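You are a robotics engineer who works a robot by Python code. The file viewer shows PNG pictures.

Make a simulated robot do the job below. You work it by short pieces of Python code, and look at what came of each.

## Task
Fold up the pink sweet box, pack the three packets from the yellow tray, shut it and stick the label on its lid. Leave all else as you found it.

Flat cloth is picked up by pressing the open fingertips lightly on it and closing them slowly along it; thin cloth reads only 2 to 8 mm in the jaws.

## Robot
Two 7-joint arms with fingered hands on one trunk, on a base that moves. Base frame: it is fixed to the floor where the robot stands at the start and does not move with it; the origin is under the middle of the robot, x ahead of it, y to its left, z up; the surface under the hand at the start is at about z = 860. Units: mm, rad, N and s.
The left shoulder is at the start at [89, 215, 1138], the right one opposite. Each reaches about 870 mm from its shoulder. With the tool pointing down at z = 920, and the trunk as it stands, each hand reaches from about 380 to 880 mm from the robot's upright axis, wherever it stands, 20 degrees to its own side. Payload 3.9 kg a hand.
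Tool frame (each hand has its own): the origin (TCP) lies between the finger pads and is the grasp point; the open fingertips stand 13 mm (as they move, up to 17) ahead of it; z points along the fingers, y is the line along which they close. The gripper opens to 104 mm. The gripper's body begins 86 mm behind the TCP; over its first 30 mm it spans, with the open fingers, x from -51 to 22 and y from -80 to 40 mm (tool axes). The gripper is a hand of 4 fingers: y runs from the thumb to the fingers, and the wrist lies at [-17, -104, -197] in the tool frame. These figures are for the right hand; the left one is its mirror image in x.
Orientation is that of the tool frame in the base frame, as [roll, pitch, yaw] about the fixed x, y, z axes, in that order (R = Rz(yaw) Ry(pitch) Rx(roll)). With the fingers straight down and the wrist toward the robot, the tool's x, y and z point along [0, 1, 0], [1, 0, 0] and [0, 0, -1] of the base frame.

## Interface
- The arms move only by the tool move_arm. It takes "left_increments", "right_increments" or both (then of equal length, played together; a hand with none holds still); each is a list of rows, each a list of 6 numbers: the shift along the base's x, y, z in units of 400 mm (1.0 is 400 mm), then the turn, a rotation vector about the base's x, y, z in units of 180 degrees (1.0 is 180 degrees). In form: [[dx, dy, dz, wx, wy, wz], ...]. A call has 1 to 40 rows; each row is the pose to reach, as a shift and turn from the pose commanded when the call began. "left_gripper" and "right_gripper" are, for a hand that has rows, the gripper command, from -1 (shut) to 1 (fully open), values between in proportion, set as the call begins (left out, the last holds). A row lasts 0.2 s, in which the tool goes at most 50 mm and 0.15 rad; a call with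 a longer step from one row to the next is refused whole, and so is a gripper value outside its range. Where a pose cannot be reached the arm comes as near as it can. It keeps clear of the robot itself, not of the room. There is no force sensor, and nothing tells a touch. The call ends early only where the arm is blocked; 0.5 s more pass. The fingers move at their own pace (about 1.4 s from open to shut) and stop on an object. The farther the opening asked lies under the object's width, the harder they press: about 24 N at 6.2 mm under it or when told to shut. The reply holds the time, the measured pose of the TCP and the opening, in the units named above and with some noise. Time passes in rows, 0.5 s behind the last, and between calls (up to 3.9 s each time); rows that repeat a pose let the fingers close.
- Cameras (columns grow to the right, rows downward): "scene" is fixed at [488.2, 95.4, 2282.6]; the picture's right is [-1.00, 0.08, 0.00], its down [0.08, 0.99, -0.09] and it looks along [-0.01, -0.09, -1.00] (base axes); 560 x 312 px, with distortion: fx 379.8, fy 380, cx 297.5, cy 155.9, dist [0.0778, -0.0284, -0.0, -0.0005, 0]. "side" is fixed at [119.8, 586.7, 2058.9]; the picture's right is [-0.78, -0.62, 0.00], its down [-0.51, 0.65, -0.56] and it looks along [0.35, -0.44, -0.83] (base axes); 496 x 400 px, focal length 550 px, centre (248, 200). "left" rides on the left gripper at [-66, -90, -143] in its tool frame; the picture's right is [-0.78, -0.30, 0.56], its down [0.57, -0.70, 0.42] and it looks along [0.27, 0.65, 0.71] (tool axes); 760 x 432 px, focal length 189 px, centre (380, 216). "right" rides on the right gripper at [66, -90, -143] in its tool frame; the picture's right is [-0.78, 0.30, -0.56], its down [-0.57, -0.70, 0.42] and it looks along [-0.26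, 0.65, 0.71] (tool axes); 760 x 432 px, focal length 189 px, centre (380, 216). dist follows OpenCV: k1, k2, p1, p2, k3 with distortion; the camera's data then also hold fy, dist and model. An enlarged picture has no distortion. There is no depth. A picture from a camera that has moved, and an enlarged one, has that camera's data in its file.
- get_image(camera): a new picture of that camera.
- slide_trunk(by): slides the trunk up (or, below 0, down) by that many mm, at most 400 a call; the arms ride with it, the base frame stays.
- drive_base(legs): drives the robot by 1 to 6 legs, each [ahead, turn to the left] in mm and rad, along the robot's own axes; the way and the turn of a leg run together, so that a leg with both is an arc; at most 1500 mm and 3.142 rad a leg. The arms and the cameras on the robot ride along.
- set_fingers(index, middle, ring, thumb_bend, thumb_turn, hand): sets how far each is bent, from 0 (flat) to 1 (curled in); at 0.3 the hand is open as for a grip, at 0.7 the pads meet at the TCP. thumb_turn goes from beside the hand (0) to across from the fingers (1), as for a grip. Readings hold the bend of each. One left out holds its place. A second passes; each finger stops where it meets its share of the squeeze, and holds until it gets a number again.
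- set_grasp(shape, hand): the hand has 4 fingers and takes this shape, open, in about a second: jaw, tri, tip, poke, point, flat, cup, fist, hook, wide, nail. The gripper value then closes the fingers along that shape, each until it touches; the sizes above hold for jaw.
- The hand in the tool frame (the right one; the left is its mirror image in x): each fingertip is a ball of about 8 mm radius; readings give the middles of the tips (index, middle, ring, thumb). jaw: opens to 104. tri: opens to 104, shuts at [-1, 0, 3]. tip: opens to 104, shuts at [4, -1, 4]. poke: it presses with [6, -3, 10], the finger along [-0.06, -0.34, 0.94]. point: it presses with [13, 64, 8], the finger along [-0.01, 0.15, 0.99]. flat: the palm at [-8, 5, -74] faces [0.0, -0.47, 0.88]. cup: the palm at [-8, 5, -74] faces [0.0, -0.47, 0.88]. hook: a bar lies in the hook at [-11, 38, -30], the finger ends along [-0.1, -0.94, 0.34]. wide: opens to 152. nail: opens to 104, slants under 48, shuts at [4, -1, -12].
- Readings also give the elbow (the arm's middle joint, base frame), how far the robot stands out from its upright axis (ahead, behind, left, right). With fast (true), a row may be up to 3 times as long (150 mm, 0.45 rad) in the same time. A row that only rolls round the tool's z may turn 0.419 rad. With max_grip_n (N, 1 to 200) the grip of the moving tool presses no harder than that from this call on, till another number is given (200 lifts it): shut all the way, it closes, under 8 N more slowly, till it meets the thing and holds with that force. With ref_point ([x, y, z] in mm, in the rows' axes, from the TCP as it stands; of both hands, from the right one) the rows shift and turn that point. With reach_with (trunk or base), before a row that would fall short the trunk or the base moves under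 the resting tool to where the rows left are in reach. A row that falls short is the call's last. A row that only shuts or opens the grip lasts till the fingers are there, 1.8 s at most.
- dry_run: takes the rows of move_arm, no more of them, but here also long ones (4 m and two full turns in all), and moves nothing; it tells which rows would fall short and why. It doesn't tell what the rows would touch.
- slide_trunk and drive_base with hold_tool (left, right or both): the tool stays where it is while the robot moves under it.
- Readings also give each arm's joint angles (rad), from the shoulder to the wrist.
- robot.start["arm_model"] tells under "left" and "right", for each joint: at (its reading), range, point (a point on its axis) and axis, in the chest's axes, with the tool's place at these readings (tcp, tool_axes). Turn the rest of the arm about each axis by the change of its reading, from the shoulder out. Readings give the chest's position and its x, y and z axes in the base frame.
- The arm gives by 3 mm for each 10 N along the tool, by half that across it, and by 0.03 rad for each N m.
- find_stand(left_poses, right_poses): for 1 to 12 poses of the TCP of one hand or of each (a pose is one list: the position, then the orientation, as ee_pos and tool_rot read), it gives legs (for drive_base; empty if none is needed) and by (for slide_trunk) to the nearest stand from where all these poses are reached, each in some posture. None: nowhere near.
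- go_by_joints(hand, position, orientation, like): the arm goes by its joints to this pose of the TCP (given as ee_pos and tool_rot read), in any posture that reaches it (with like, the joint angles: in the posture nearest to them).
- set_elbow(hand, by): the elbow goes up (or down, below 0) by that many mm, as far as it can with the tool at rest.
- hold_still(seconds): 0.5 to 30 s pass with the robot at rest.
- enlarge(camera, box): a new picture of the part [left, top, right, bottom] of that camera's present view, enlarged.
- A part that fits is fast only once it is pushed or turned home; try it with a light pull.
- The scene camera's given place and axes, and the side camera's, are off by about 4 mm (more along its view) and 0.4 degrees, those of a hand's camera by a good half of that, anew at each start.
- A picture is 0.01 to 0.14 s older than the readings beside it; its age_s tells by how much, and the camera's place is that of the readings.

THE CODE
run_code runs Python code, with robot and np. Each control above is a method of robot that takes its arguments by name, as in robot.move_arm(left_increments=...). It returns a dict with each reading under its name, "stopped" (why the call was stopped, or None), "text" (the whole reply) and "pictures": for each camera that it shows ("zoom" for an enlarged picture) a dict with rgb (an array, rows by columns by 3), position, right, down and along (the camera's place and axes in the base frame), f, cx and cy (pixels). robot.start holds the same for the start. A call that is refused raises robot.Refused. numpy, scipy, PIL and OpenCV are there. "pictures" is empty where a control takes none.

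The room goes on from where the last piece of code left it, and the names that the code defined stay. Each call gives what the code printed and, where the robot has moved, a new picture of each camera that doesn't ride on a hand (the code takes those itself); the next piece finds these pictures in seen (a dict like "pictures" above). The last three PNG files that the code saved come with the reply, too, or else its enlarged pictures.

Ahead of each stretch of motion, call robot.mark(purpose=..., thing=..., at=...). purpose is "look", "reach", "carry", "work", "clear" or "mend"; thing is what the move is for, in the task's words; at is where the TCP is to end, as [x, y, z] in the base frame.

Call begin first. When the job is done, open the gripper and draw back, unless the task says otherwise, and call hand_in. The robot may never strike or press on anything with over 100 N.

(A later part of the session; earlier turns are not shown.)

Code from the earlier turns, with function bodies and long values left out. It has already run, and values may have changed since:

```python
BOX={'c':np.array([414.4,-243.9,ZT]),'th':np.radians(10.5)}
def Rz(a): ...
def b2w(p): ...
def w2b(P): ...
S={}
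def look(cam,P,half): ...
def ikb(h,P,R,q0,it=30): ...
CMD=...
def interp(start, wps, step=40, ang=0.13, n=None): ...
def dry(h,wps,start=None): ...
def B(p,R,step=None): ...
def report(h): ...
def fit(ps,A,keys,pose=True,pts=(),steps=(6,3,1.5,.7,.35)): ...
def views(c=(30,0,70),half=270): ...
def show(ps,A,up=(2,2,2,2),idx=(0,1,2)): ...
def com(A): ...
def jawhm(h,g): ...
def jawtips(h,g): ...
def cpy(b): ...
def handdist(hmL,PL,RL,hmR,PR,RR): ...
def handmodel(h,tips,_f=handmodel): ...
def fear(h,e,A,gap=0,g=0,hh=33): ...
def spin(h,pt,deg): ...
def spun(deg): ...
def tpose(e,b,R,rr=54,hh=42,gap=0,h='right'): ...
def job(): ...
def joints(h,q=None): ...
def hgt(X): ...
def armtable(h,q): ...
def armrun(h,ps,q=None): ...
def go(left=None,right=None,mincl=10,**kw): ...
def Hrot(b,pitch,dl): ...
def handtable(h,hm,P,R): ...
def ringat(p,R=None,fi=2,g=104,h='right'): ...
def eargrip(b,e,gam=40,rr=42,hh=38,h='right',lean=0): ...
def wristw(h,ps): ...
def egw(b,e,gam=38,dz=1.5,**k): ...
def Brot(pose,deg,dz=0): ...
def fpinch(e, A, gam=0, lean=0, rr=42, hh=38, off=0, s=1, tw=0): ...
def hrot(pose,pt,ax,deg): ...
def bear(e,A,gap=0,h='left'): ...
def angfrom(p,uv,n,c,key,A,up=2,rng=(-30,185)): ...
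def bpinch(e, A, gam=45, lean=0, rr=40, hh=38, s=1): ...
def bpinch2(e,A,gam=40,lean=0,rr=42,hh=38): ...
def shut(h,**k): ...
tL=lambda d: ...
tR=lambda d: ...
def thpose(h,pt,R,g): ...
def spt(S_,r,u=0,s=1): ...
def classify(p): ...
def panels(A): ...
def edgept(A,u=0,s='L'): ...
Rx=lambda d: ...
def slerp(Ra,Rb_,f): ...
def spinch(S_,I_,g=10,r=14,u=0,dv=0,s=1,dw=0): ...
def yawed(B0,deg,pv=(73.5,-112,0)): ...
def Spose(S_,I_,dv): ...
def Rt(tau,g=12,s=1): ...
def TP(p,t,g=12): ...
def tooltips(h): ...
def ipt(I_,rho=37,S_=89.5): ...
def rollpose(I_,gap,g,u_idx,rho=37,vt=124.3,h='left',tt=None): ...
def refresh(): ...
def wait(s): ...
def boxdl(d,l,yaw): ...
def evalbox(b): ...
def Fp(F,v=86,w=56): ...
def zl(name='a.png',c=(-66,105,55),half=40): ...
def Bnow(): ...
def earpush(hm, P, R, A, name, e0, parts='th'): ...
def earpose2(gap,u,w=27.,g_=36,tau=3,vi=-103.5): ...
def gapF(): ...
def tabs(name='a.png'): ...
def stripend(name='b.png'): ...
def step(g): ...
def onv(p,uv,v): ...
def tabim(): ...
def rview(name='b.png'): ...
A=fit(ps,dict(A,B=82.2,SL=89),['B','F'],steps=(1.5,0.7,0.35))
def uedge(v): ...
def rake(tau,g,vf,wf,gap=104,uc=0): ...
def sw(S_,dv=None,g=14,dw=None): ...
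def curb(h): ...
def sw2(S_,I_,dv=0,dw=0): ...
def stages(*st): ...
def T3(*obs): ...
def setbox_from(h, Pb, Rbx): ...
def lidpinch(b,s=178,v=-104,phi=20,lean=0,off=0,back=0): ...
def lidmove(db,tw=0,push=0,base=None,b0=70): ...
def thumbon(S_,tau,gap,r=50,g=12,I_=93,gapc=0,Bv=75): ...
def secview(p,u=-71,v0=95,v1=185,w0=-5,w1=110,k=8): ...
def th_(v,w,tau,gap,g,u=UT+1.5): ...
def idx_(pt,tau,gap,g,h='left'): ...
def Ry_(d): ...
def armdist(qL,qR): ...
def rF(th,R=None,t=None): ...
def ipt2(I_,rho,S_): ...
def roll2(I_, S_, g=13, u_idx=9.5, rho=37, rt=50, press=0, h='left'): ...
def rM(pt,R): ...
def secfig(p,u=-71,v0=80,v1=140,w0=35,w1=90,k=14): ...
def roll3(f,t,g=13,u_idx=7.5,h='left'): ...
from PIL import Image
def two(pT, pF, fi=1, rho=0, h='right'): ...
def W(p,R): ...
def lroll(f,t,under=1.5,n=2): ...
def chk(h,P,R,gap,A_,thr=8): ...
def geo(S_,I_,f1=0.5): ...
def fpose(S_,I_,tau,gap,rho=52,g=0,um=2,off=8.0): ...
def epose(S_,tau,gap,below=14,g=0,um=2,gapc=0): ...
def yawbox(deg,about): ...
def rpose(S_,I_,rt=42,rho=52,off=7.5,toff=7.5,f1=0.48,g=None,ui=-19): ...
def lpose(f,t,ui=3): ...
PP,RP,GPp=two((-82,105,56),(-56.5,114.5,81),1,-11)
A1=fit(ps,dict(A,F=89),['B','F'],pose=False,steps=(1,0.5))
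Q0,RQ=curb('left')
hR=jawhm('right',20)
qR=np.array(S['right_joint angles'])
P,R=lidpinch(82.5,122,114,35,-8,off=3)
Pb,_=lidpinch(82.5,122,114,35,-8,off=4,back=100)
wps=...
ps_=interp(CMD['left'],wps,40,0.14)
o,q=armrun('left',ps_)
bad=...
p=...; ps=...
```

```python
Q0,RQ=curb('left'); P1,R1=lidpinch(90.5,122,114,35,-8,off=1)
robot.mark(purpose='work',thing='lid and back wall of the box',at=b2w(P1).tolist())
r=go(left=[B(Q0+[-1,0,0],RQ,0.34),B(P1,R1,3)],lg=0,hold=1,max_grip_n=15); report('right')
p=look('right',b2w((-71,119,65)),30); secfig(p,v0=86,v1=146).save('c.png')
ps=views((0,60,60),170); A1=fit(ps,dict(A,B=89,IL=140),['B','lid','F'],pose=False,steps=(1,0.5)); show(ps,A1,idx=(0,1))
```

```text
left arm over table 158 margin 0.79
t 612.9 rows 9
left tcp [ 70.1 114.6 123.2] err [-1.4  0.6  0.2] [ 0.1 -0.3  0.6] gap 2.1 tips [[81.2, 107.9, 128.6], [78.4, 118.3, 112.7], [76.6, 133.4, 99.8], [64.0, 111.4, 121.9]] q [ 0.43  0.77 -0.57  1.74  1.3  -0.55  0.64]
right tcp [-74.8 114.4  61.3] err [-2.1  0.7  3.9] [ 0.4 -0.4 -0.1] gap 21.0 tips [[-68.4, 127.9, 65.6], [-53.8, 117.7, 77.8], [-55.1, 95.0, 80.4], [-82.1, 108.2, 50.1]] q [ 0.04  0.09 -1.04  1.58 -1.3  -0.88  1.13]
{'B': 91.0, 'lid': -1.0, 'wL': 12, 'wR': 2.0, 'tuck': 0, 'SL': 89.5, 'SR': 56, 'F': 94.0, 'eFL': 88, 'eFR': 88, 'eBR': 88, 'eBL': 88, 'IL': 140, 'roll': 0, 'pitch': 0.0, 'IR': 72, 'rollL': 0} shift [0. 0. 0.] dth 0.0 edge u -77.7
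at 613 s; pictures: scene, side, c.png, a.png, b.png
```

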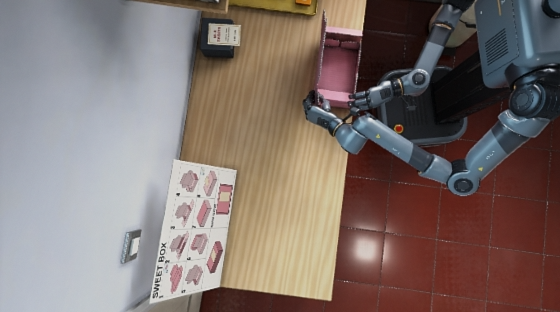

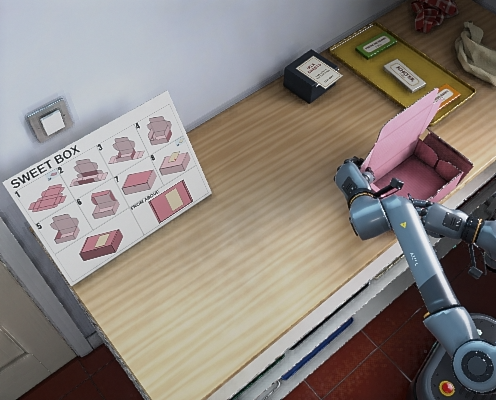

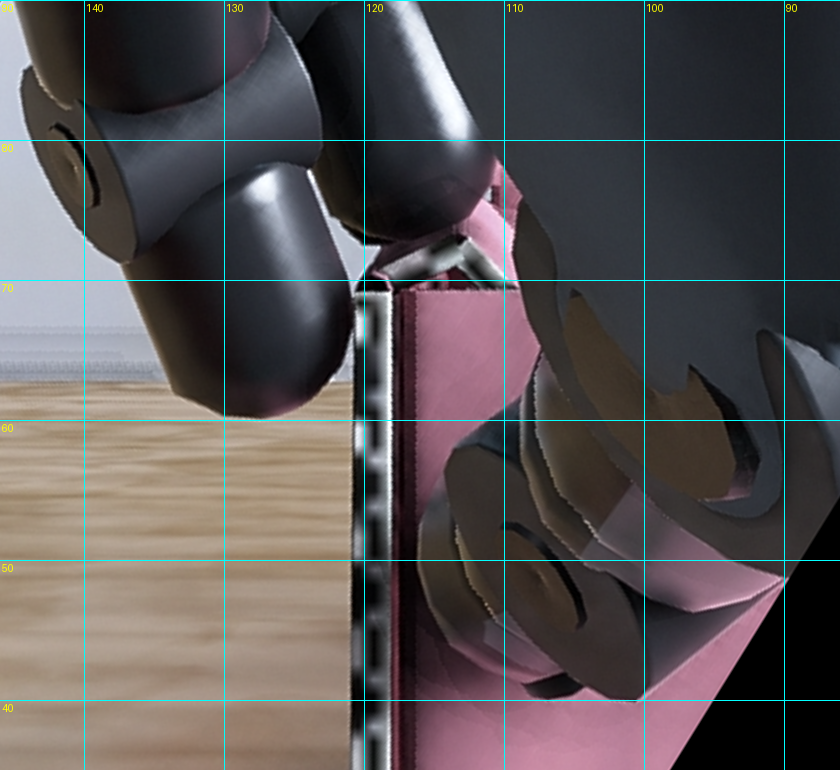

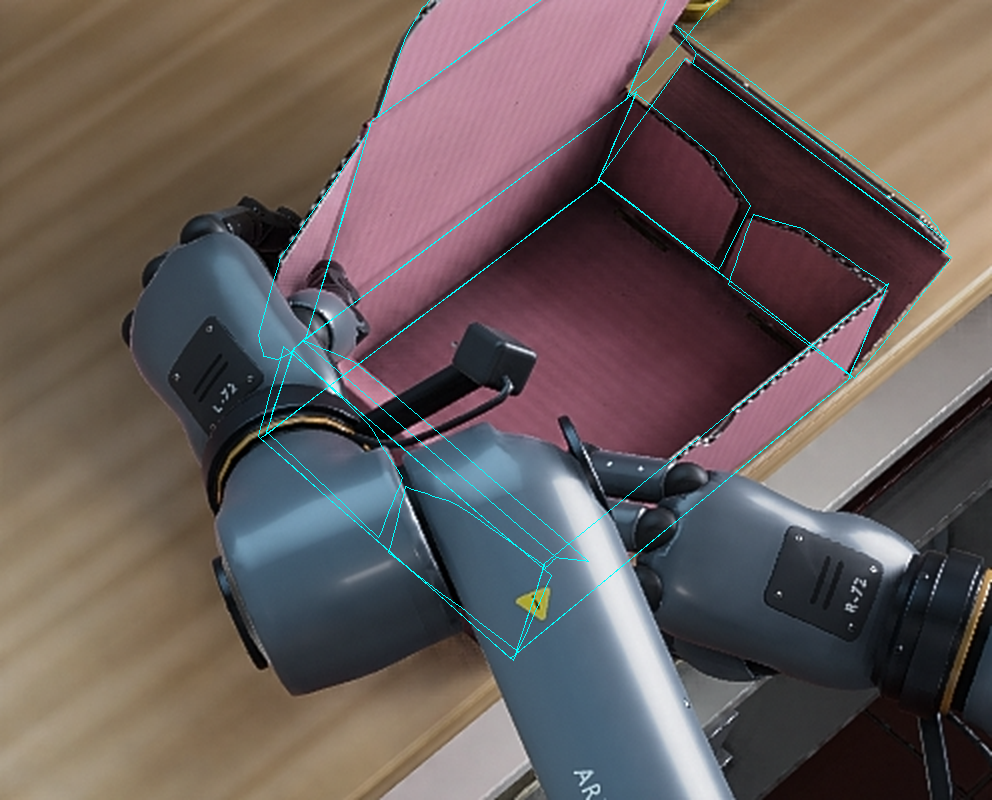

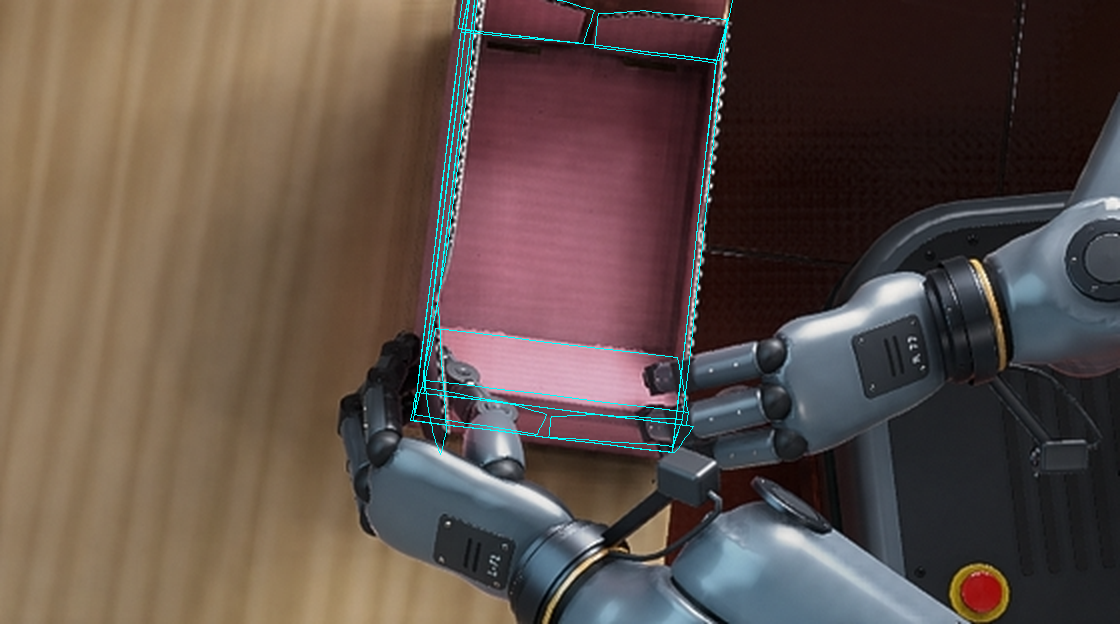

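```python
for rho in (-8,0,8):
    P,R,gap=two((-83.5,100,52),(-25,110,90),1,rho); q=ikb('right',P,R,np.array(S['right_joint angles']))
    print(rho,gap,R[:,2].round(2),(P+jawtips('right',gap)@R.T).round(0).tolist(),handdist(jawhm('left',2),*curb('left'),jawhm('right',gap),P,R),round(q[2],2),armdist(np.array(S['left_joint angles']),q[0]),chk('right',P-[0,4,0],R,gap,dict(A,F=91,SL=60,IL=106,B=90),3))
    P,R,gap=two((-83.5,100,50),(-25,110,72),1,rho); q=ikb('right',P,R,q[0])
    print('  ',gap,R[:,2].round(2),(P+jawtips('right',gap)@R.T).round(0).tolist(),handdist(jawhm('left',2),*curb('left'),jawhm('right',gap),P,R),round(q[2],2),armdist(np.array(S['left_joint angles']),q[0]))
```

```text
-8 53.5 [ 0.57 -0.04 -0.82] [[-29.0, 130.0, 86.0], [-25.0, 110.0, 90.0], [-22.0, 89.0, 97.0], [-84.0, 100.0, 52.0]] (63, 'th1', 'middle2') 0.38 127 {'th3-F': 1.8}
   46.0 [ 0.39 -0.07 -0.92] [[-30.0, 129.0, 68.0], [-25.0, 110.0, 72.0], [-20.0, 90.0, 79.0], [-83.0, 100.0, 50.0]] (58, 'th1', 'middle1') 0.4 108
0 53.5 [ 0.56  0.1  -0.83] [[-31.0, 130.0, 88.0], [-25.0, 110.0, 90.0], [-20.0, 89.0, 95.0], [-84.0, 100.0, 52.0]] (64, 'th1', 'middle2') 0.44 149 {'th3-F': 1.8}
   46.0 [ 0.37  0.06 -0.93] [[-31.0, 129.0, 71.0], [-25.0, 110.0, 72.0], [-19.0, 90.0, 77.0], [-83.0, 100.0, 50.0]] (60, 'th1', 'middle1') 0.45 130
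8 53.5 [ 0.53  0.23 -0.82] [[-32.0, 129.0, 91.0], [-25.0, 110.0, 90.0], [-19.0, 89.0, 92.0], [-84.0, 100.0, 52.0]] (65, 'th1', 'middle2') 0.5 171 {'th3-F': 1.8, 'ring3-IL': 0.9}
   46.0 [ 0.34  0.2  -0.92] [[-32.0, 129.0, 73.0], [-25.0, 110.0, 72.0], [-18.0, 89.0, 74.0], [-83.0, 100.0, 50.0]] (62, 'th1', 'middle1') 0.51 152
at 613 s; pictures: none, as the robot has not moved
```

```python
import inspect, time
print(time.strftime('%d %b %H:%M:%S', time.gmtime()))
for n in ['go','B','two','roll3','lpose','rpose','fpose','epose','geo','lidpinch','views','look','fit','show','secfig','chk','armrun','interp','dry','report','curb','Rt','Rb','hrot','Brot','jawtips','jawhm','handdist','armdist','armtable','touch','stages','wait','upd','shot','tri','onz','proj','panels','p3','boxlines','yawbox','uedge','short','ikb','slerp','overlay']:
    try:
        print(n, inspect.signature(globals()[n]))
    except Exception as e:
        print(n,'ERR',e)
print(BOX, A)
print({k:(v if not isinstance(v,dict) else {kk:(np.round(vv,2).tolist() if hasattr(vv,'__len__') else vv) for kk,vv in v.items()}) for k,v in CMD.items()} if isinstance(CMD,dict) else CMD)
report()
```

```text
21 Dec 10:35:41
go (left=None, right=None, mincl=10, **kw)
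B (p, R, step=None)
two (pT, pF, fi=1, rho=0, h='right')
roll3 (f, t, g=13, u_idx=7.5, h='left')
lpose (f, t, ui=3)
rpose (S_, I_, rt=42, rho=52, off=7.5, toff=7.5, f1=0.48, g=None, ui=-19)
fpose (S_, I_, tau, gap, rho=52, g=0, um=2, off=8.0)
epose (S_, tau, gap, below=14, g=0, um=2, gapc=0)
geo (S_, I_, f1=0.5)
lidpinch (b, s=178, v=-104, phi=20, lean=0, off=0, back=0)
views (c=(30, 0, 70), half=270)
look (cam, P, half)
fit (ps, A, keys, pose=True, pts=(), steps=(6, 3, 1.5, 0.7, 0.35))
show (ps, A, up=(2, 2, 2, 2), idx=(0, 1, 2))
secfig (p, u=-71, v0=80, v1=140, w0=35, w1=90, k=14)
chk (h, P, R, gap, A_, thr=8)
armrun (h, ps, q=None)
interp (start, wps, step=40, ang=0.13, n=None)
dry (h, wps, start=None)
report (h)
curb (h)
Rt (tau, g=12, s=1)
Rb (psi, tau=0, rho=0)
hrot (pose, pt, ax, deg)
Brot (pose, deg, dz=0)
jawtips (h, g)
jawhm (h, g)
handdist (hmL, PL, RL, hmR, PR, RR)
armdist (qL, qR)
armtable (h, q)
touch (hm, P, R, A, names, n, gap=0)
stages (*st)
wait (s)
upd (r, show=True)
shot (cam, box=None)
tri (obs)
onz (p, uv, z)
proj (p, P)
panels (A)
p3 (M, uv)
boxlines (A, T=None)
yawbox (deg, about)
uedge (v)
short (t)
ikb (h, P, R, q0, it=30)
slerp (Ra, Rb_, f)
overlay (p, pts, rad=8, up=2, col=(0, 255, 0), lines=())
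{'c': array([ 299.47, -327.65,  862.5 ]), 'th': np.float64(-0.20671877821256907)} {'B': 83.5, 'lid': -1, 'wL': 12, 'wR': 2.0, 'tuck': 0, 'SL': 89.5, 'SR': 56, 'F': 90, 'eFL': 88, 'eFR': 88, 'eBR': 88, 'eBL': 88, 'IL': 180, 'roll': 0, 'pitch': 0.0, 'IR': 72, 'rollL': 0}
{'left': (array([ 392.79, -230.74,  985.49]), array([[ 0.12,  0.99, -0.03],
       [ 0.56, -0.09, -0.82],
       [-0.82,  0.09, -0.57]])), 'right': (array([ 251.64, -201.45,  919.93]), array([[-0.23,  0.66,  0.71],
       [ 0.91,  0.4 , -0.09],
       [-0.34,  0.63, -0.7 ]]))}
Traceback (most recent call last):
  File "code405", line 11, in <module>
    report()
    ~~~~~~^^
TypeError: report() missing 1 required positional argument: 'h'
at 613 s; pictures: none, as the robot has not moved
```

```python
report('left'); report('right')
import dis
ps=views()
show(ps,A,idx=(0,2,3))
print([k for k in S.keys()] if isinstance(S,dict) else S)
```

```text
left tcp [ 70.1 114.6 123.2] err [-1.4  0.6  0.2] [ 0.1 -0.3  0.6] gap 2.1 tips [[81.2, 107.9, 128.6], [78.4, 118.3, 112.7], [76.6, 133.4, 99.8], [64.0, 111.4, 121.9]] q [ 0.43  0.77 -0.57  1.74  1.3  -0.55  0.64]
right tcp [-74.8 114.4  61.3] err [-2.1  0.7  3.9] [ 0.4 -0.4 -0.1] gap 21.0 tips [[-68.4, 127.9, 65.6], [-53.8, 117.7, 77.8], [-55.1, 95.0, 80.4], [-82.1, 108.2, 50.1]] q [ 0.04  0.09 -1.04  1.58 -1.3  -0.88  1.13]
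['stopped', 'text', 't', 'left_ee_pos', 'left_tool_rot', 'left_finger_gap', 'left_shape', 'left_bend', 'left_fingertips', 'left_joint angles', 'left_elbow', 'right_ee_pos', 'right_tool_rot', 'right_finger_gap', 'right_shape', 'right_bend', 'right_fingertips', 'right_joint angles', 'right_elbow', 'trunk travel left (down, up)', 'robot x, y, heading', 'stands out', 'chest position', 'chest axes', "right joints allow a turn about the tool's z of", 'taken', "left joints allow a turn about the tool's z of", 'stopped in row 9 (right hand)', 'right hand out of reach, approached as far as the arm can']
at 613 s; pictures: a.png, b.png, c.png
```

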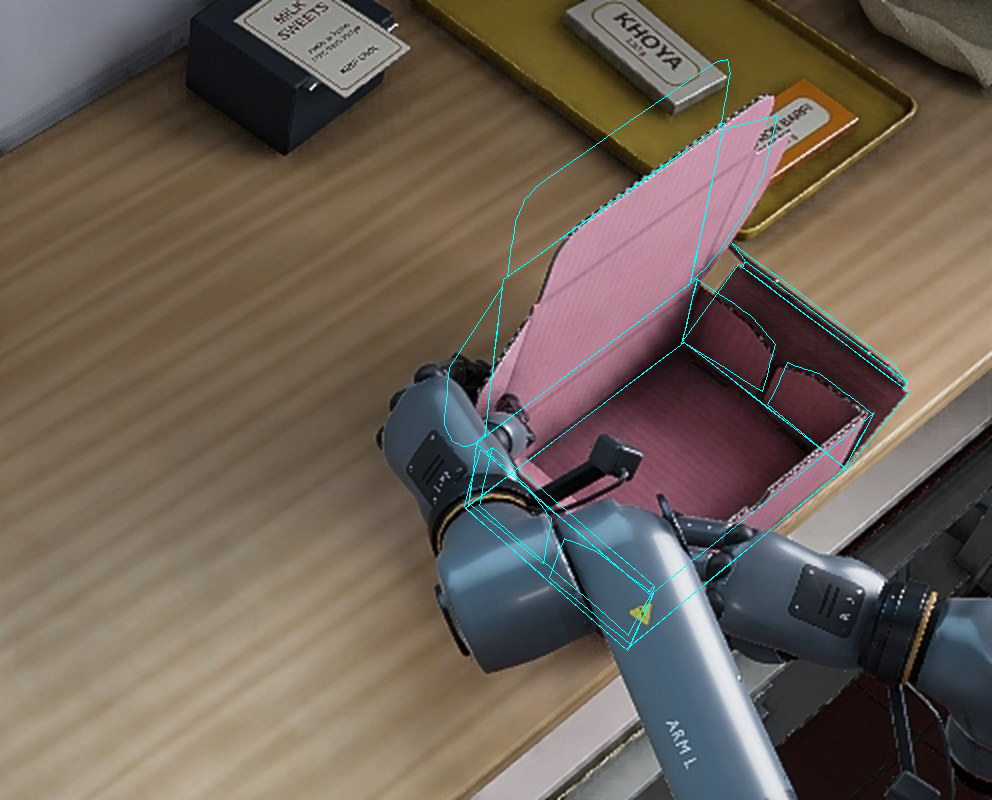

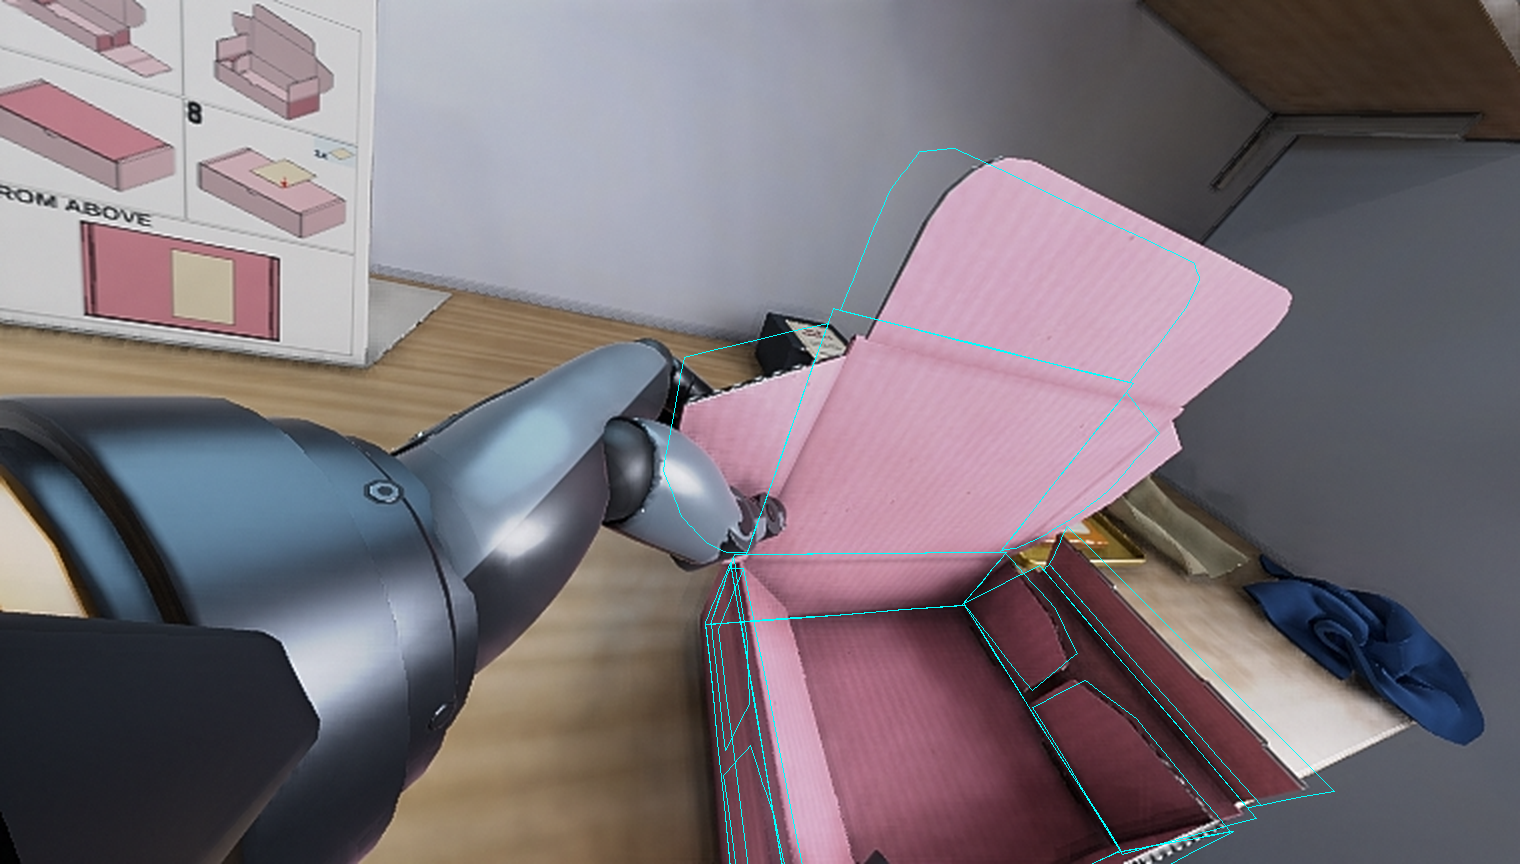

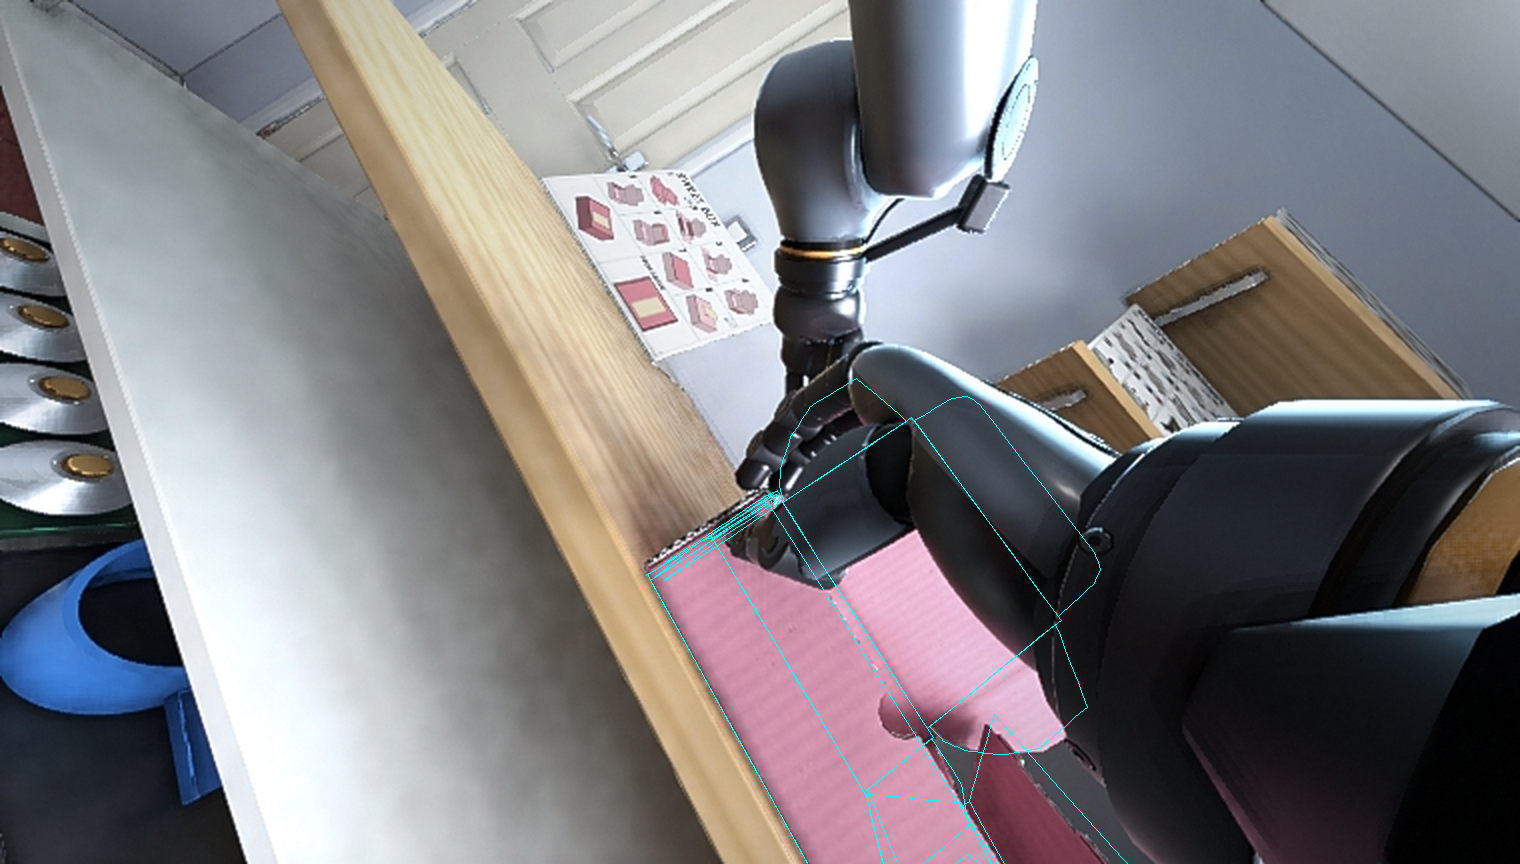

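```python
A.update({'B':90.5,'F':91,'IL':137,'SL':90})
def tipsat(h,P,R,g):
    return np.round(np.array([P+R@t for t in jawtips(h,g)]),1).tolist()
for rho in (4,8):
    P1,R1,g1=two((-83.5,100,52),(-25,110,90),1,rho)
    print(rho,P1.round(1),R1.round(2).tolist(),g1,tipsat('right',P1,R1,g1))
P2,R2,g2=two((-83.5,100,50),(-25,110,72),1,8)
print(P2.round(1),R2.round(2).tolist(),g2,tipsat('right',P2,R2,g2))
print(curb('right'))
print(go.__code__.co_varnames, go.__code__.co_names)
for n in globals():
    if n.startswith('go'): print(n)
```

```text
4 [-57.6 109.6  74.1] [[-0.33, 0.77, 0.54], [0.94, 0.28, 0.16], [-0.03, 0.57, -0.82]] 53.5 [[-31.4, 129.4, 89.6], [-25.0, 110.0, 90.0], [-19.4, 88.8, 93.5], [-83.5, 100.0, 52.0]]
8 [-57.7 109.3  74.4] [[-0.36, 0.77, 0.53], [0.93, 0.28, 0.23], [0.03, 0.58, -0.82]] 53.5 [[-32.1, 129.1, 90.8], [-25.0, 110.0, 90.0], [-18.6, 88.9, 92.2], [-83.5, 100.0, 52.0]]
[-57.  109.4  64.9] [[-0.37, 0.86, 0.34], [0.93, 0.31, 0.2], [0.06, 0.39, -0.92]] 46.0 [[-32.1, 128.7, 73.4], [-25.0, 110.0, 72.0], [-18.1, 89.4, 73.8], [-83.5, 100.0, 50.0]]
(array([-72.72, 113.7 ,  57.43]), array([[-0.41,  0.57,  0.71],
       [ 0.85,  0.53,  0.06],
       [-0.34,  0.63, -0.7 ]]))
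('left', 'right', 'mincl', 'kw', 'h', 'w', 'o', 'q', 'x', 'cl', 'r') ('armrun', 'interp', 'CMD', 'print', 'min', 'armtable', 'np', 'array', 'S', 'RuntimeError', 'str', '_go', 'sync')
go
at 613 s; pictures: none, as the robot has not moved
```

```python
P1,R1,g1=two((-83.5,100,52),(-25,110,90),1,8)
Pc,Rc=curb('right')
robot.mark(purpose='work',thing='pink sweet box, left side wall',at=b2w(P1).round().tolist())
go(right=[B(Pc+[0,0,3],Rc,2),B(P1,R1,6)],rg=g1)
report('right')
ps=views()
show(ps,A,idx=(1,2,3))
```

```text
right arm over table 536 margin 0.5
t 614.5 rows 6
right tcp [-58.  108.8  72.7] err [-0.3 -0.5 -1.7] [-0.1  0.6 -0. ] gap 55.5 tips [[-33.5, 128.1, 88.6], [-24.5, 108.9, 89.0], [-19.0, 87.7, 91.6], [-85.0, 99.2, 48.5]] q [ 0.14  0.16 -1.05  1.71 -0.94 -1.    1.3 ]
right tcp [-58.  108.8  72.7] err [-0.3 -0.5 -1.7] [-0.1  0.6 -0. ] gap 55.5 tips [[-33.5, 128.1, 88.6], [-24.5, 108.9, 89.0], [-19.0, 87.7, 91.6], [-85.0, 99.2, 48.5]] q [ 0.14  0.16 -1.05  1.71 -0.94 -1.    1.3 ]
at 614 s; pictures: scene, side, a.png, b.png, c.png
```

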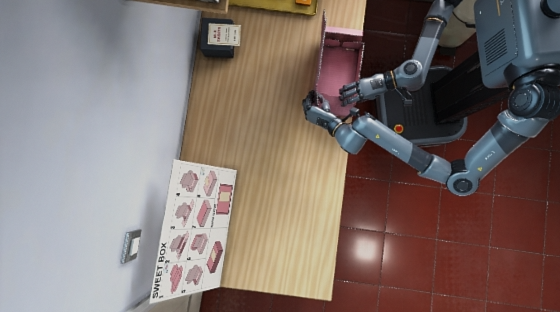

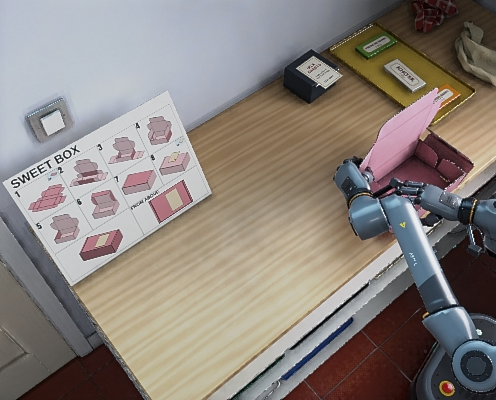

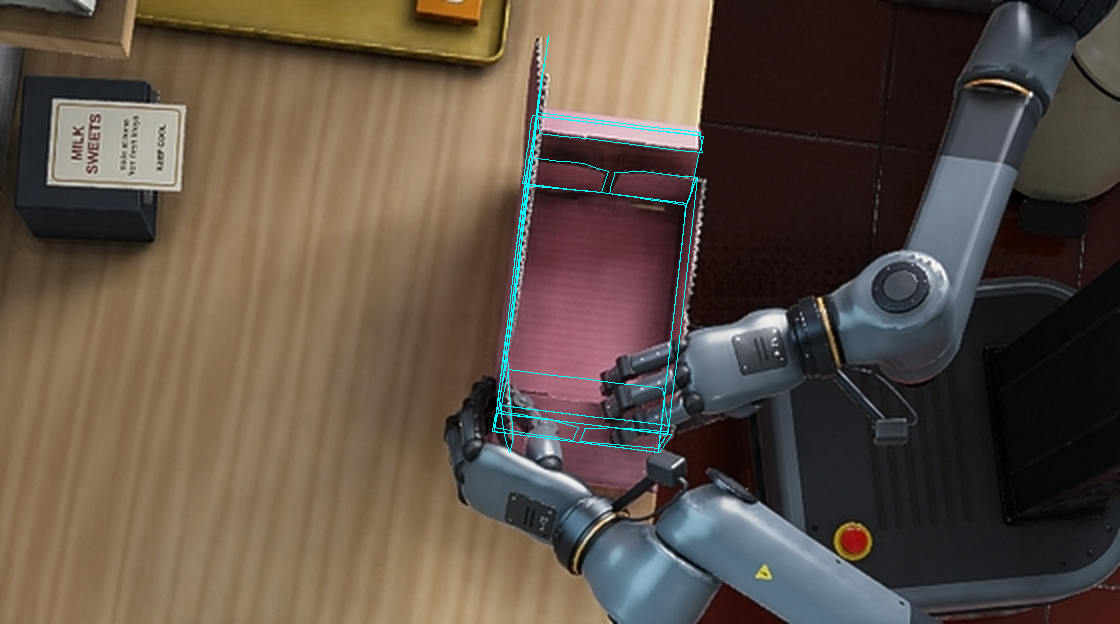

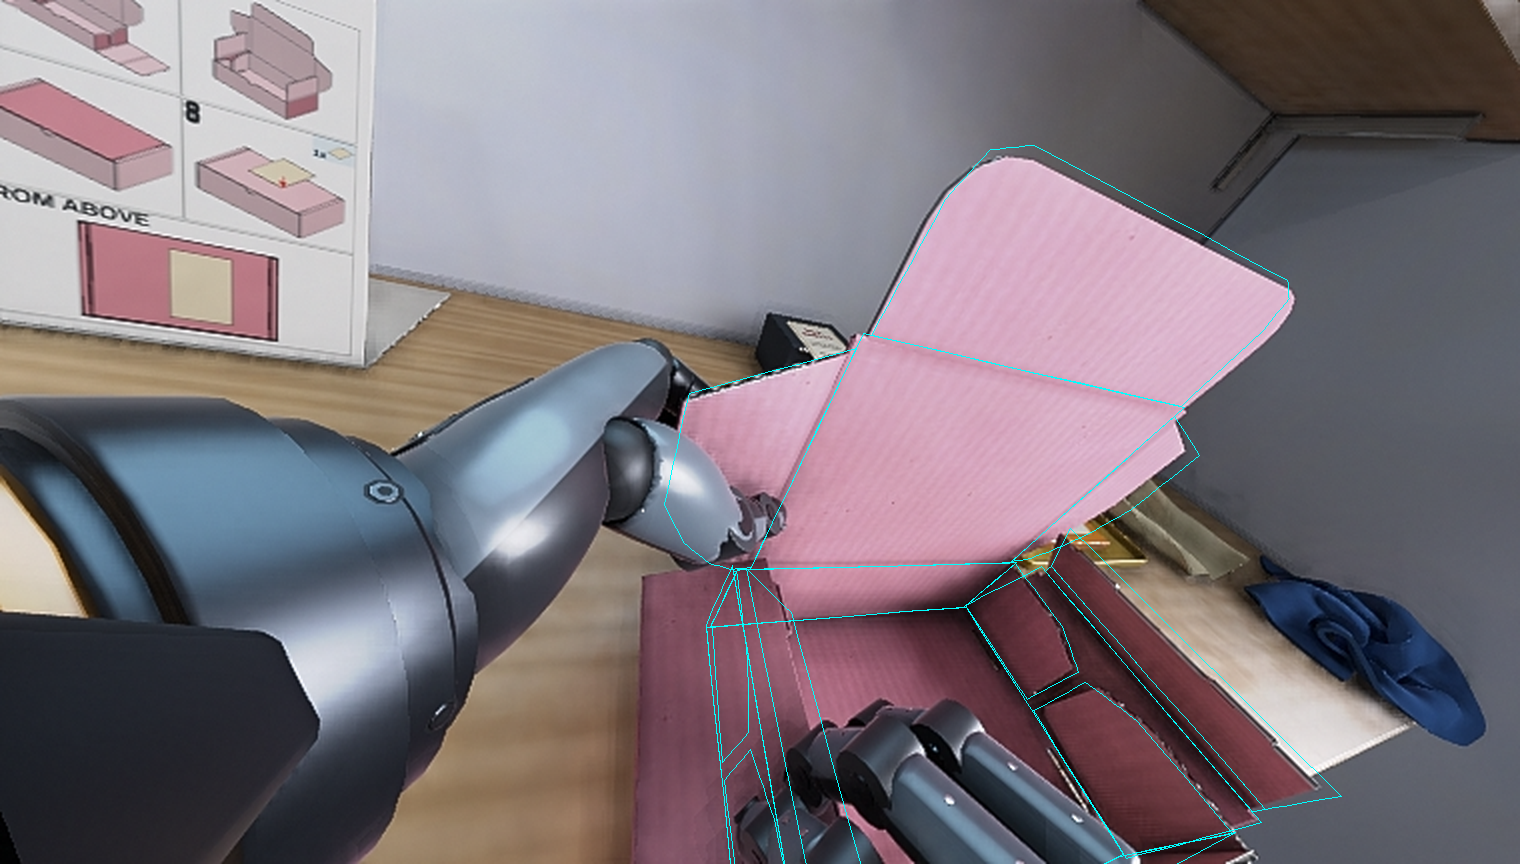

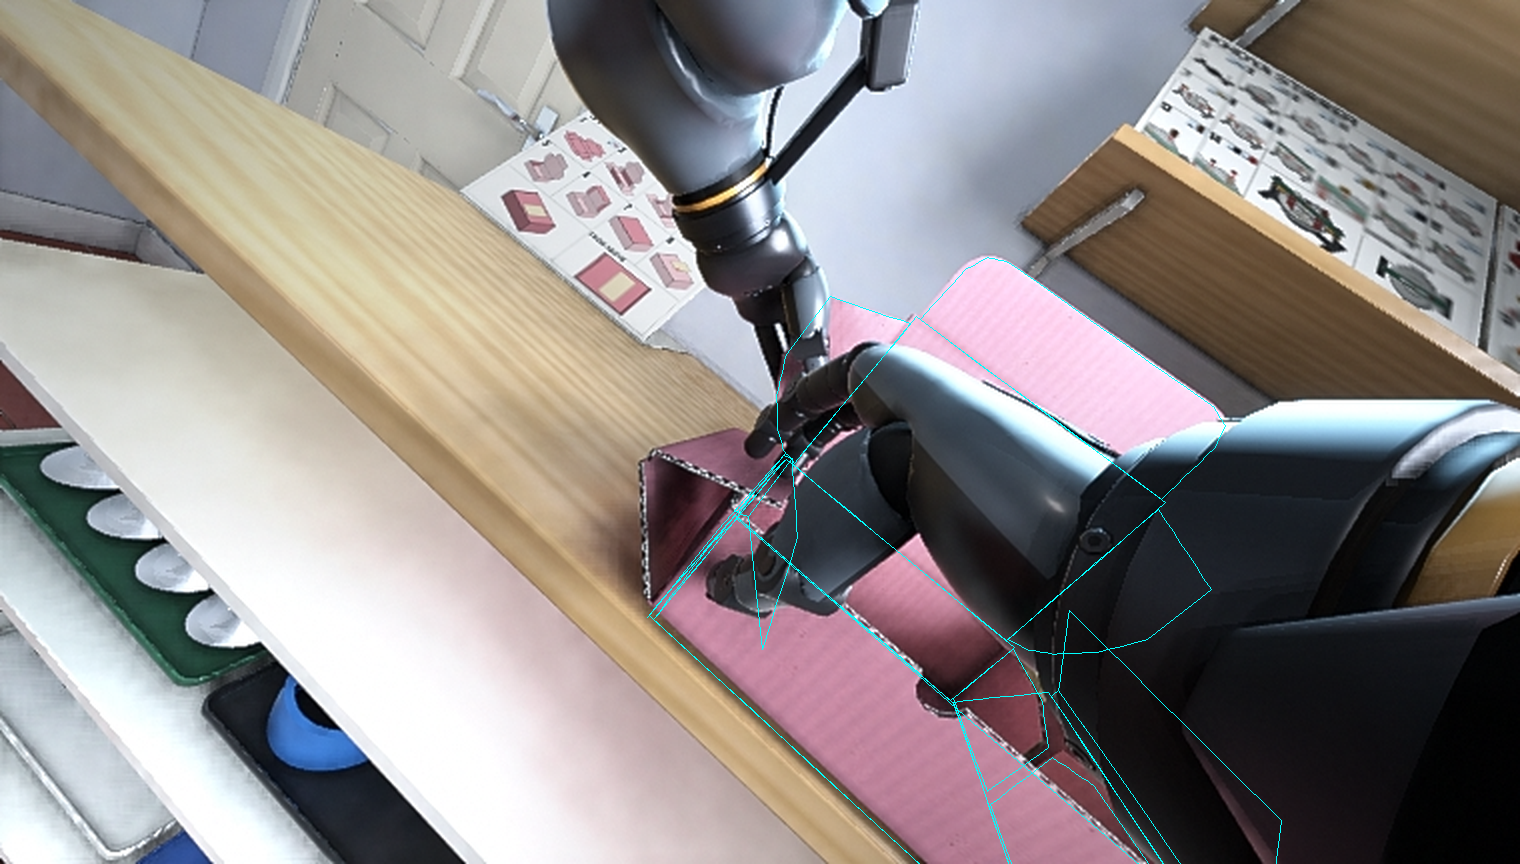

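```python
p=look('right',b2w((-71,125,55)),60)
im=secfig(p,u=-71,v0=70,v1=175,w0=-5,w1=100,k=9)
print(type(im))
```

```text
<class 'PIL.Image.Image'>
at 614 s; pictures: 2882_zoom.png
```

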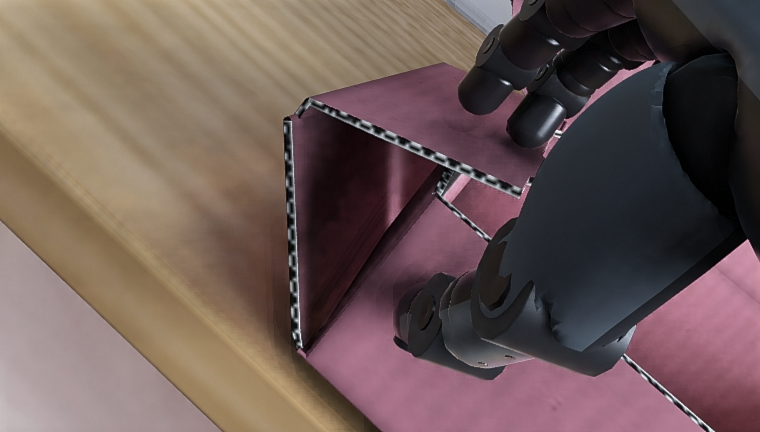

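```python
im.save('a.png')
ps=views()
A.update({'SL':55,'IL':110})
sv=cpy(BOX)
r=fit(ps,A,['SL','IL','F','B','SR','IR'],pose=False)
print(r); print(A)
pz=look('left',b2w((20,125,66)),110)
Image.fromarray(pz['rgb']).save('b.png')
pz=look('scene',b2w((0,125,66)),110)
Image.fromarray(pz['rgb']).save('c.png')
```

```text
{'B': 90.9, 'lid': -1, 'wL': 12, 'wR': 2.0, 'tuck': 0, 'SL': 48.2, 'SR': 53.0, 'F': 85.8, 'eFL': 88, 'eFR': 88, 'eBR': 88, 'eBL': 88, 'IL': 103.2, 'roll': 0, 'pitch': 0.0, 'IR': 78.7, 'rollL': 0} shift [0. 0. 0.] dth 0.0 edge u -77.7
{'B': 90.85000000000001, 'lid': -1, 'wL': 12, 'wR': 2.0, 'tuck': 0, 'SL': 48.2, 'SR': 53.0, 'F': 85.8, 'eFL': 88, 'eFR': 88, 'eBR': 88, 'eBL': 88, 'IL': 103.2, 'roll': 0, 'pitch': 0.0, 'IR': 78.7, 'rollL': 0}
{'B': 90.5, 'lid': -1, 'wL': 12, 'wR': 2.0, 'tuck': 0, 'SL': 55, 'SR': 56, 'F': 91, 'eFL': 88, 'eFR': 88, 'eBR': 88, 'eBL': 88, 'IL': 110, 'roll': 0, 'pitch': 0.0, 'IR': 72, 'rollL': 0}
at 614 s; pictures: a.png, b.png, c.png
```

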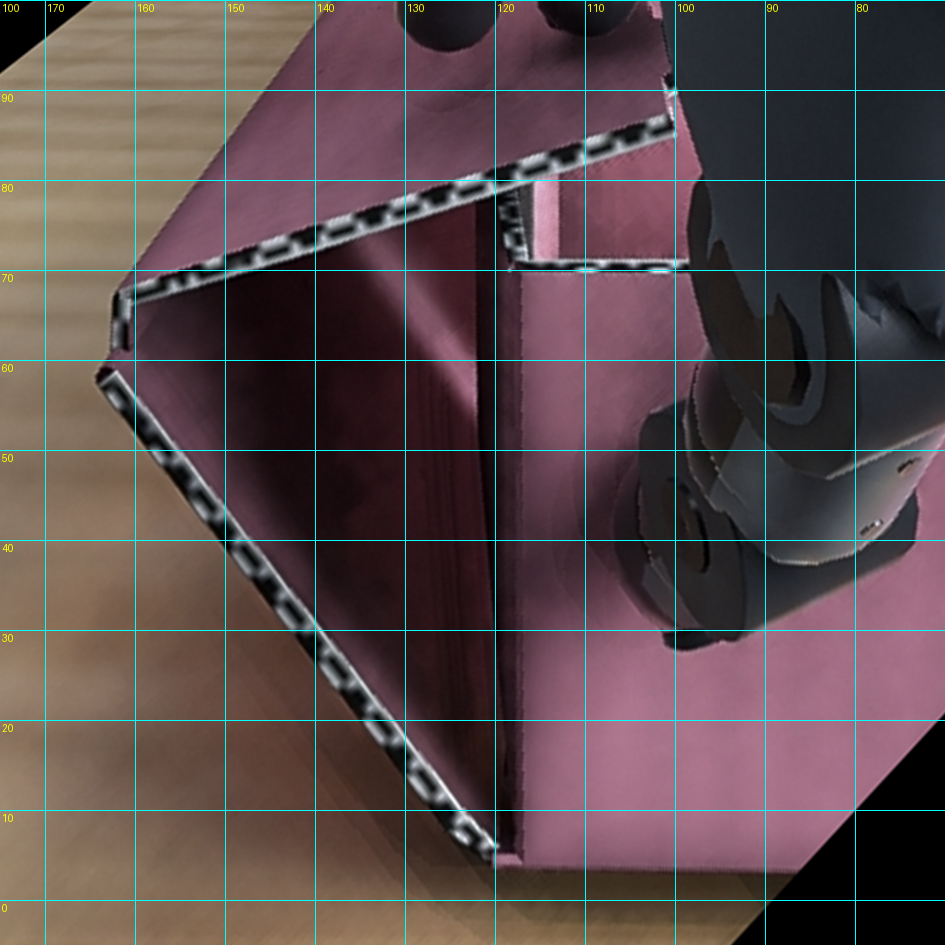

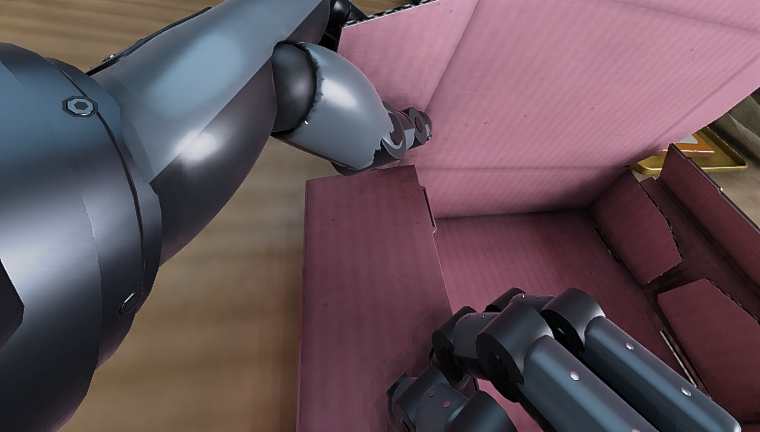

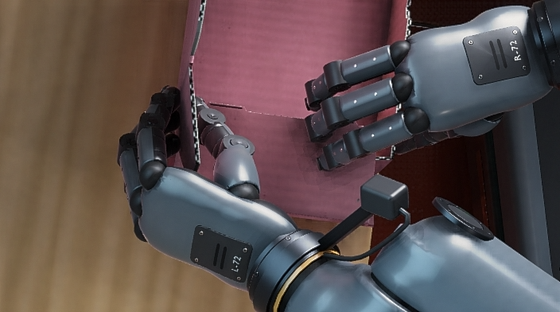

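```python
A.update({'SL':52,'IL':110,'F':87,'SR':53,'IR':79,'B':90.8})
P2,R2,g2=two((-82.0,100,47),(-33,111,74),1,8)
print(P2.round(1),R2.round(2).tolist(),g2,tipsat('right',P2,R2,g2))
P2a,R2a,g2a=two((-82.5,100,50),(-31,111,82),1,8)
print(P2a.round(1),R2a.round(2).tolist(),g2a,tipsat('right',P2a,R2a,g2a))
print(dry('right',[B(P2a,R2a,5),B(P2,R2,4)]))
```

```text
[-61.1 109.6  64. ] [[-0.44, 0.78, 0.45], [0.9, 0.36, 0.24], [0.03, 0.52, -0.86]] 39.5 [[-41.5, 128.9, 74.6], [-33.0, 111.0, 74.0], [-25.2, 91.2, 76.6], [-82.0, 100.0, 47.0]]
[-60.4 109.6  69.4] [[-0.42, 0.76, 0.5], [0.91, 0.33, 0.25], [0.02, 0.56, -0.83]] 44.25 [[-39.2, 129.3, 82.6], [-31.0, 111.0, 82.0], [-23.6, 90.8, 84.5], [-82.5, 100.0, 50.0]]
every row is in reach
right fingertips at the last pose, as now bent (base frame): [[289.0, -192.0, 939.0], [295.0, -212.0, 939.0], [298.0, -234.0, 942.0], [231.0, -215.0, 903.0]]
at 614 s; pictures: scene, side
```

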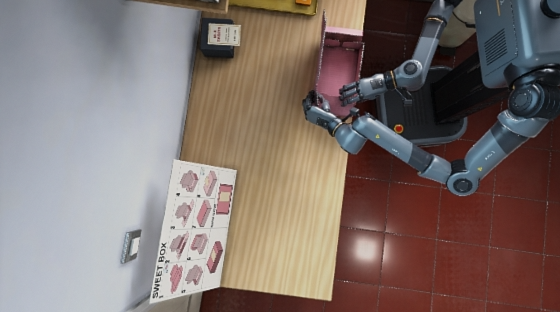

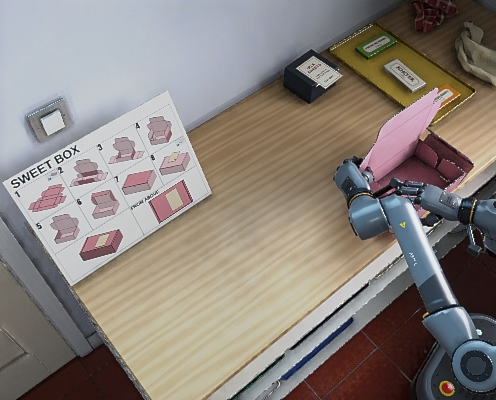

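```python
robot.mark(purpose='work',thing='pink sweet box, left inner wall',at=b2w(P2).round().tolist())
go(right=[B(P2a+[0,0,1],R2a,4)],rg=47)
go(right=[B(P2+[0,0,2],R2,2)],rg=g2,hold=1)
p=look('right',b2w((-71,125,55)),60)
secfig(p,u=-71,v0=70,v1=175,w0=-5,w1=100,k=9).save('a.png')
ps=views()
A.update({'SL':52,'IL':125,'F':90})
r=fit(ps,A,['SL','IL','F','B'],pose=False)
```

```text
right arm over table 564 margin 0.58
t 615.4 rows 2
right tcp [-60.9 109.5  70.8] err [-0.5 -0.1  0.4] [ 0.2  0.1 -0.4] gap 42.8 tips [[-43.4, 126.6, 82.6], [-31.6, 110.3, 84.4], [-28.5, 88.1, 83.4], [-81.9, 100.5, 52.8]] q [ 0.21  0.23 -1.1   1.74 -0.86 -1.01  1.32]
right arm over table 569 margin 0.64
t 616.5 rows 4
right tcp [-62.3 109.1  68.3] err [-1.2 -0.5  2.3] [ 0.2 -0.2 -0.2] gap 38.7 tips [[-44.9, 126.7, 79.0], [-34.6, 110.5, 79.5], [-32.0, 89.4, 78.2], [-85.0, 99.6, 50.8]] q [ 0.21  0.23 -1.09  1.77 -0.78 -1.01  1.25]
{'B': 91.5, 'lid': -1, 'wL': 12, 'wR': 2.0, 'tuck': 0, 'SL': 46.7, 'SR': 53, 'F': 87.4, 'eFL': 88, 'eFR': 88, 'eBR': 88, 'eBL': 88, 'IL': 106.2, 'roll': 0, 'pitch': 0.0, 'IR': 79, 'rollL': 0} shift [0. 0. 0.] dth 0.0 edge u -77.7
at 617 s; pictures: scene, side, a.png
```

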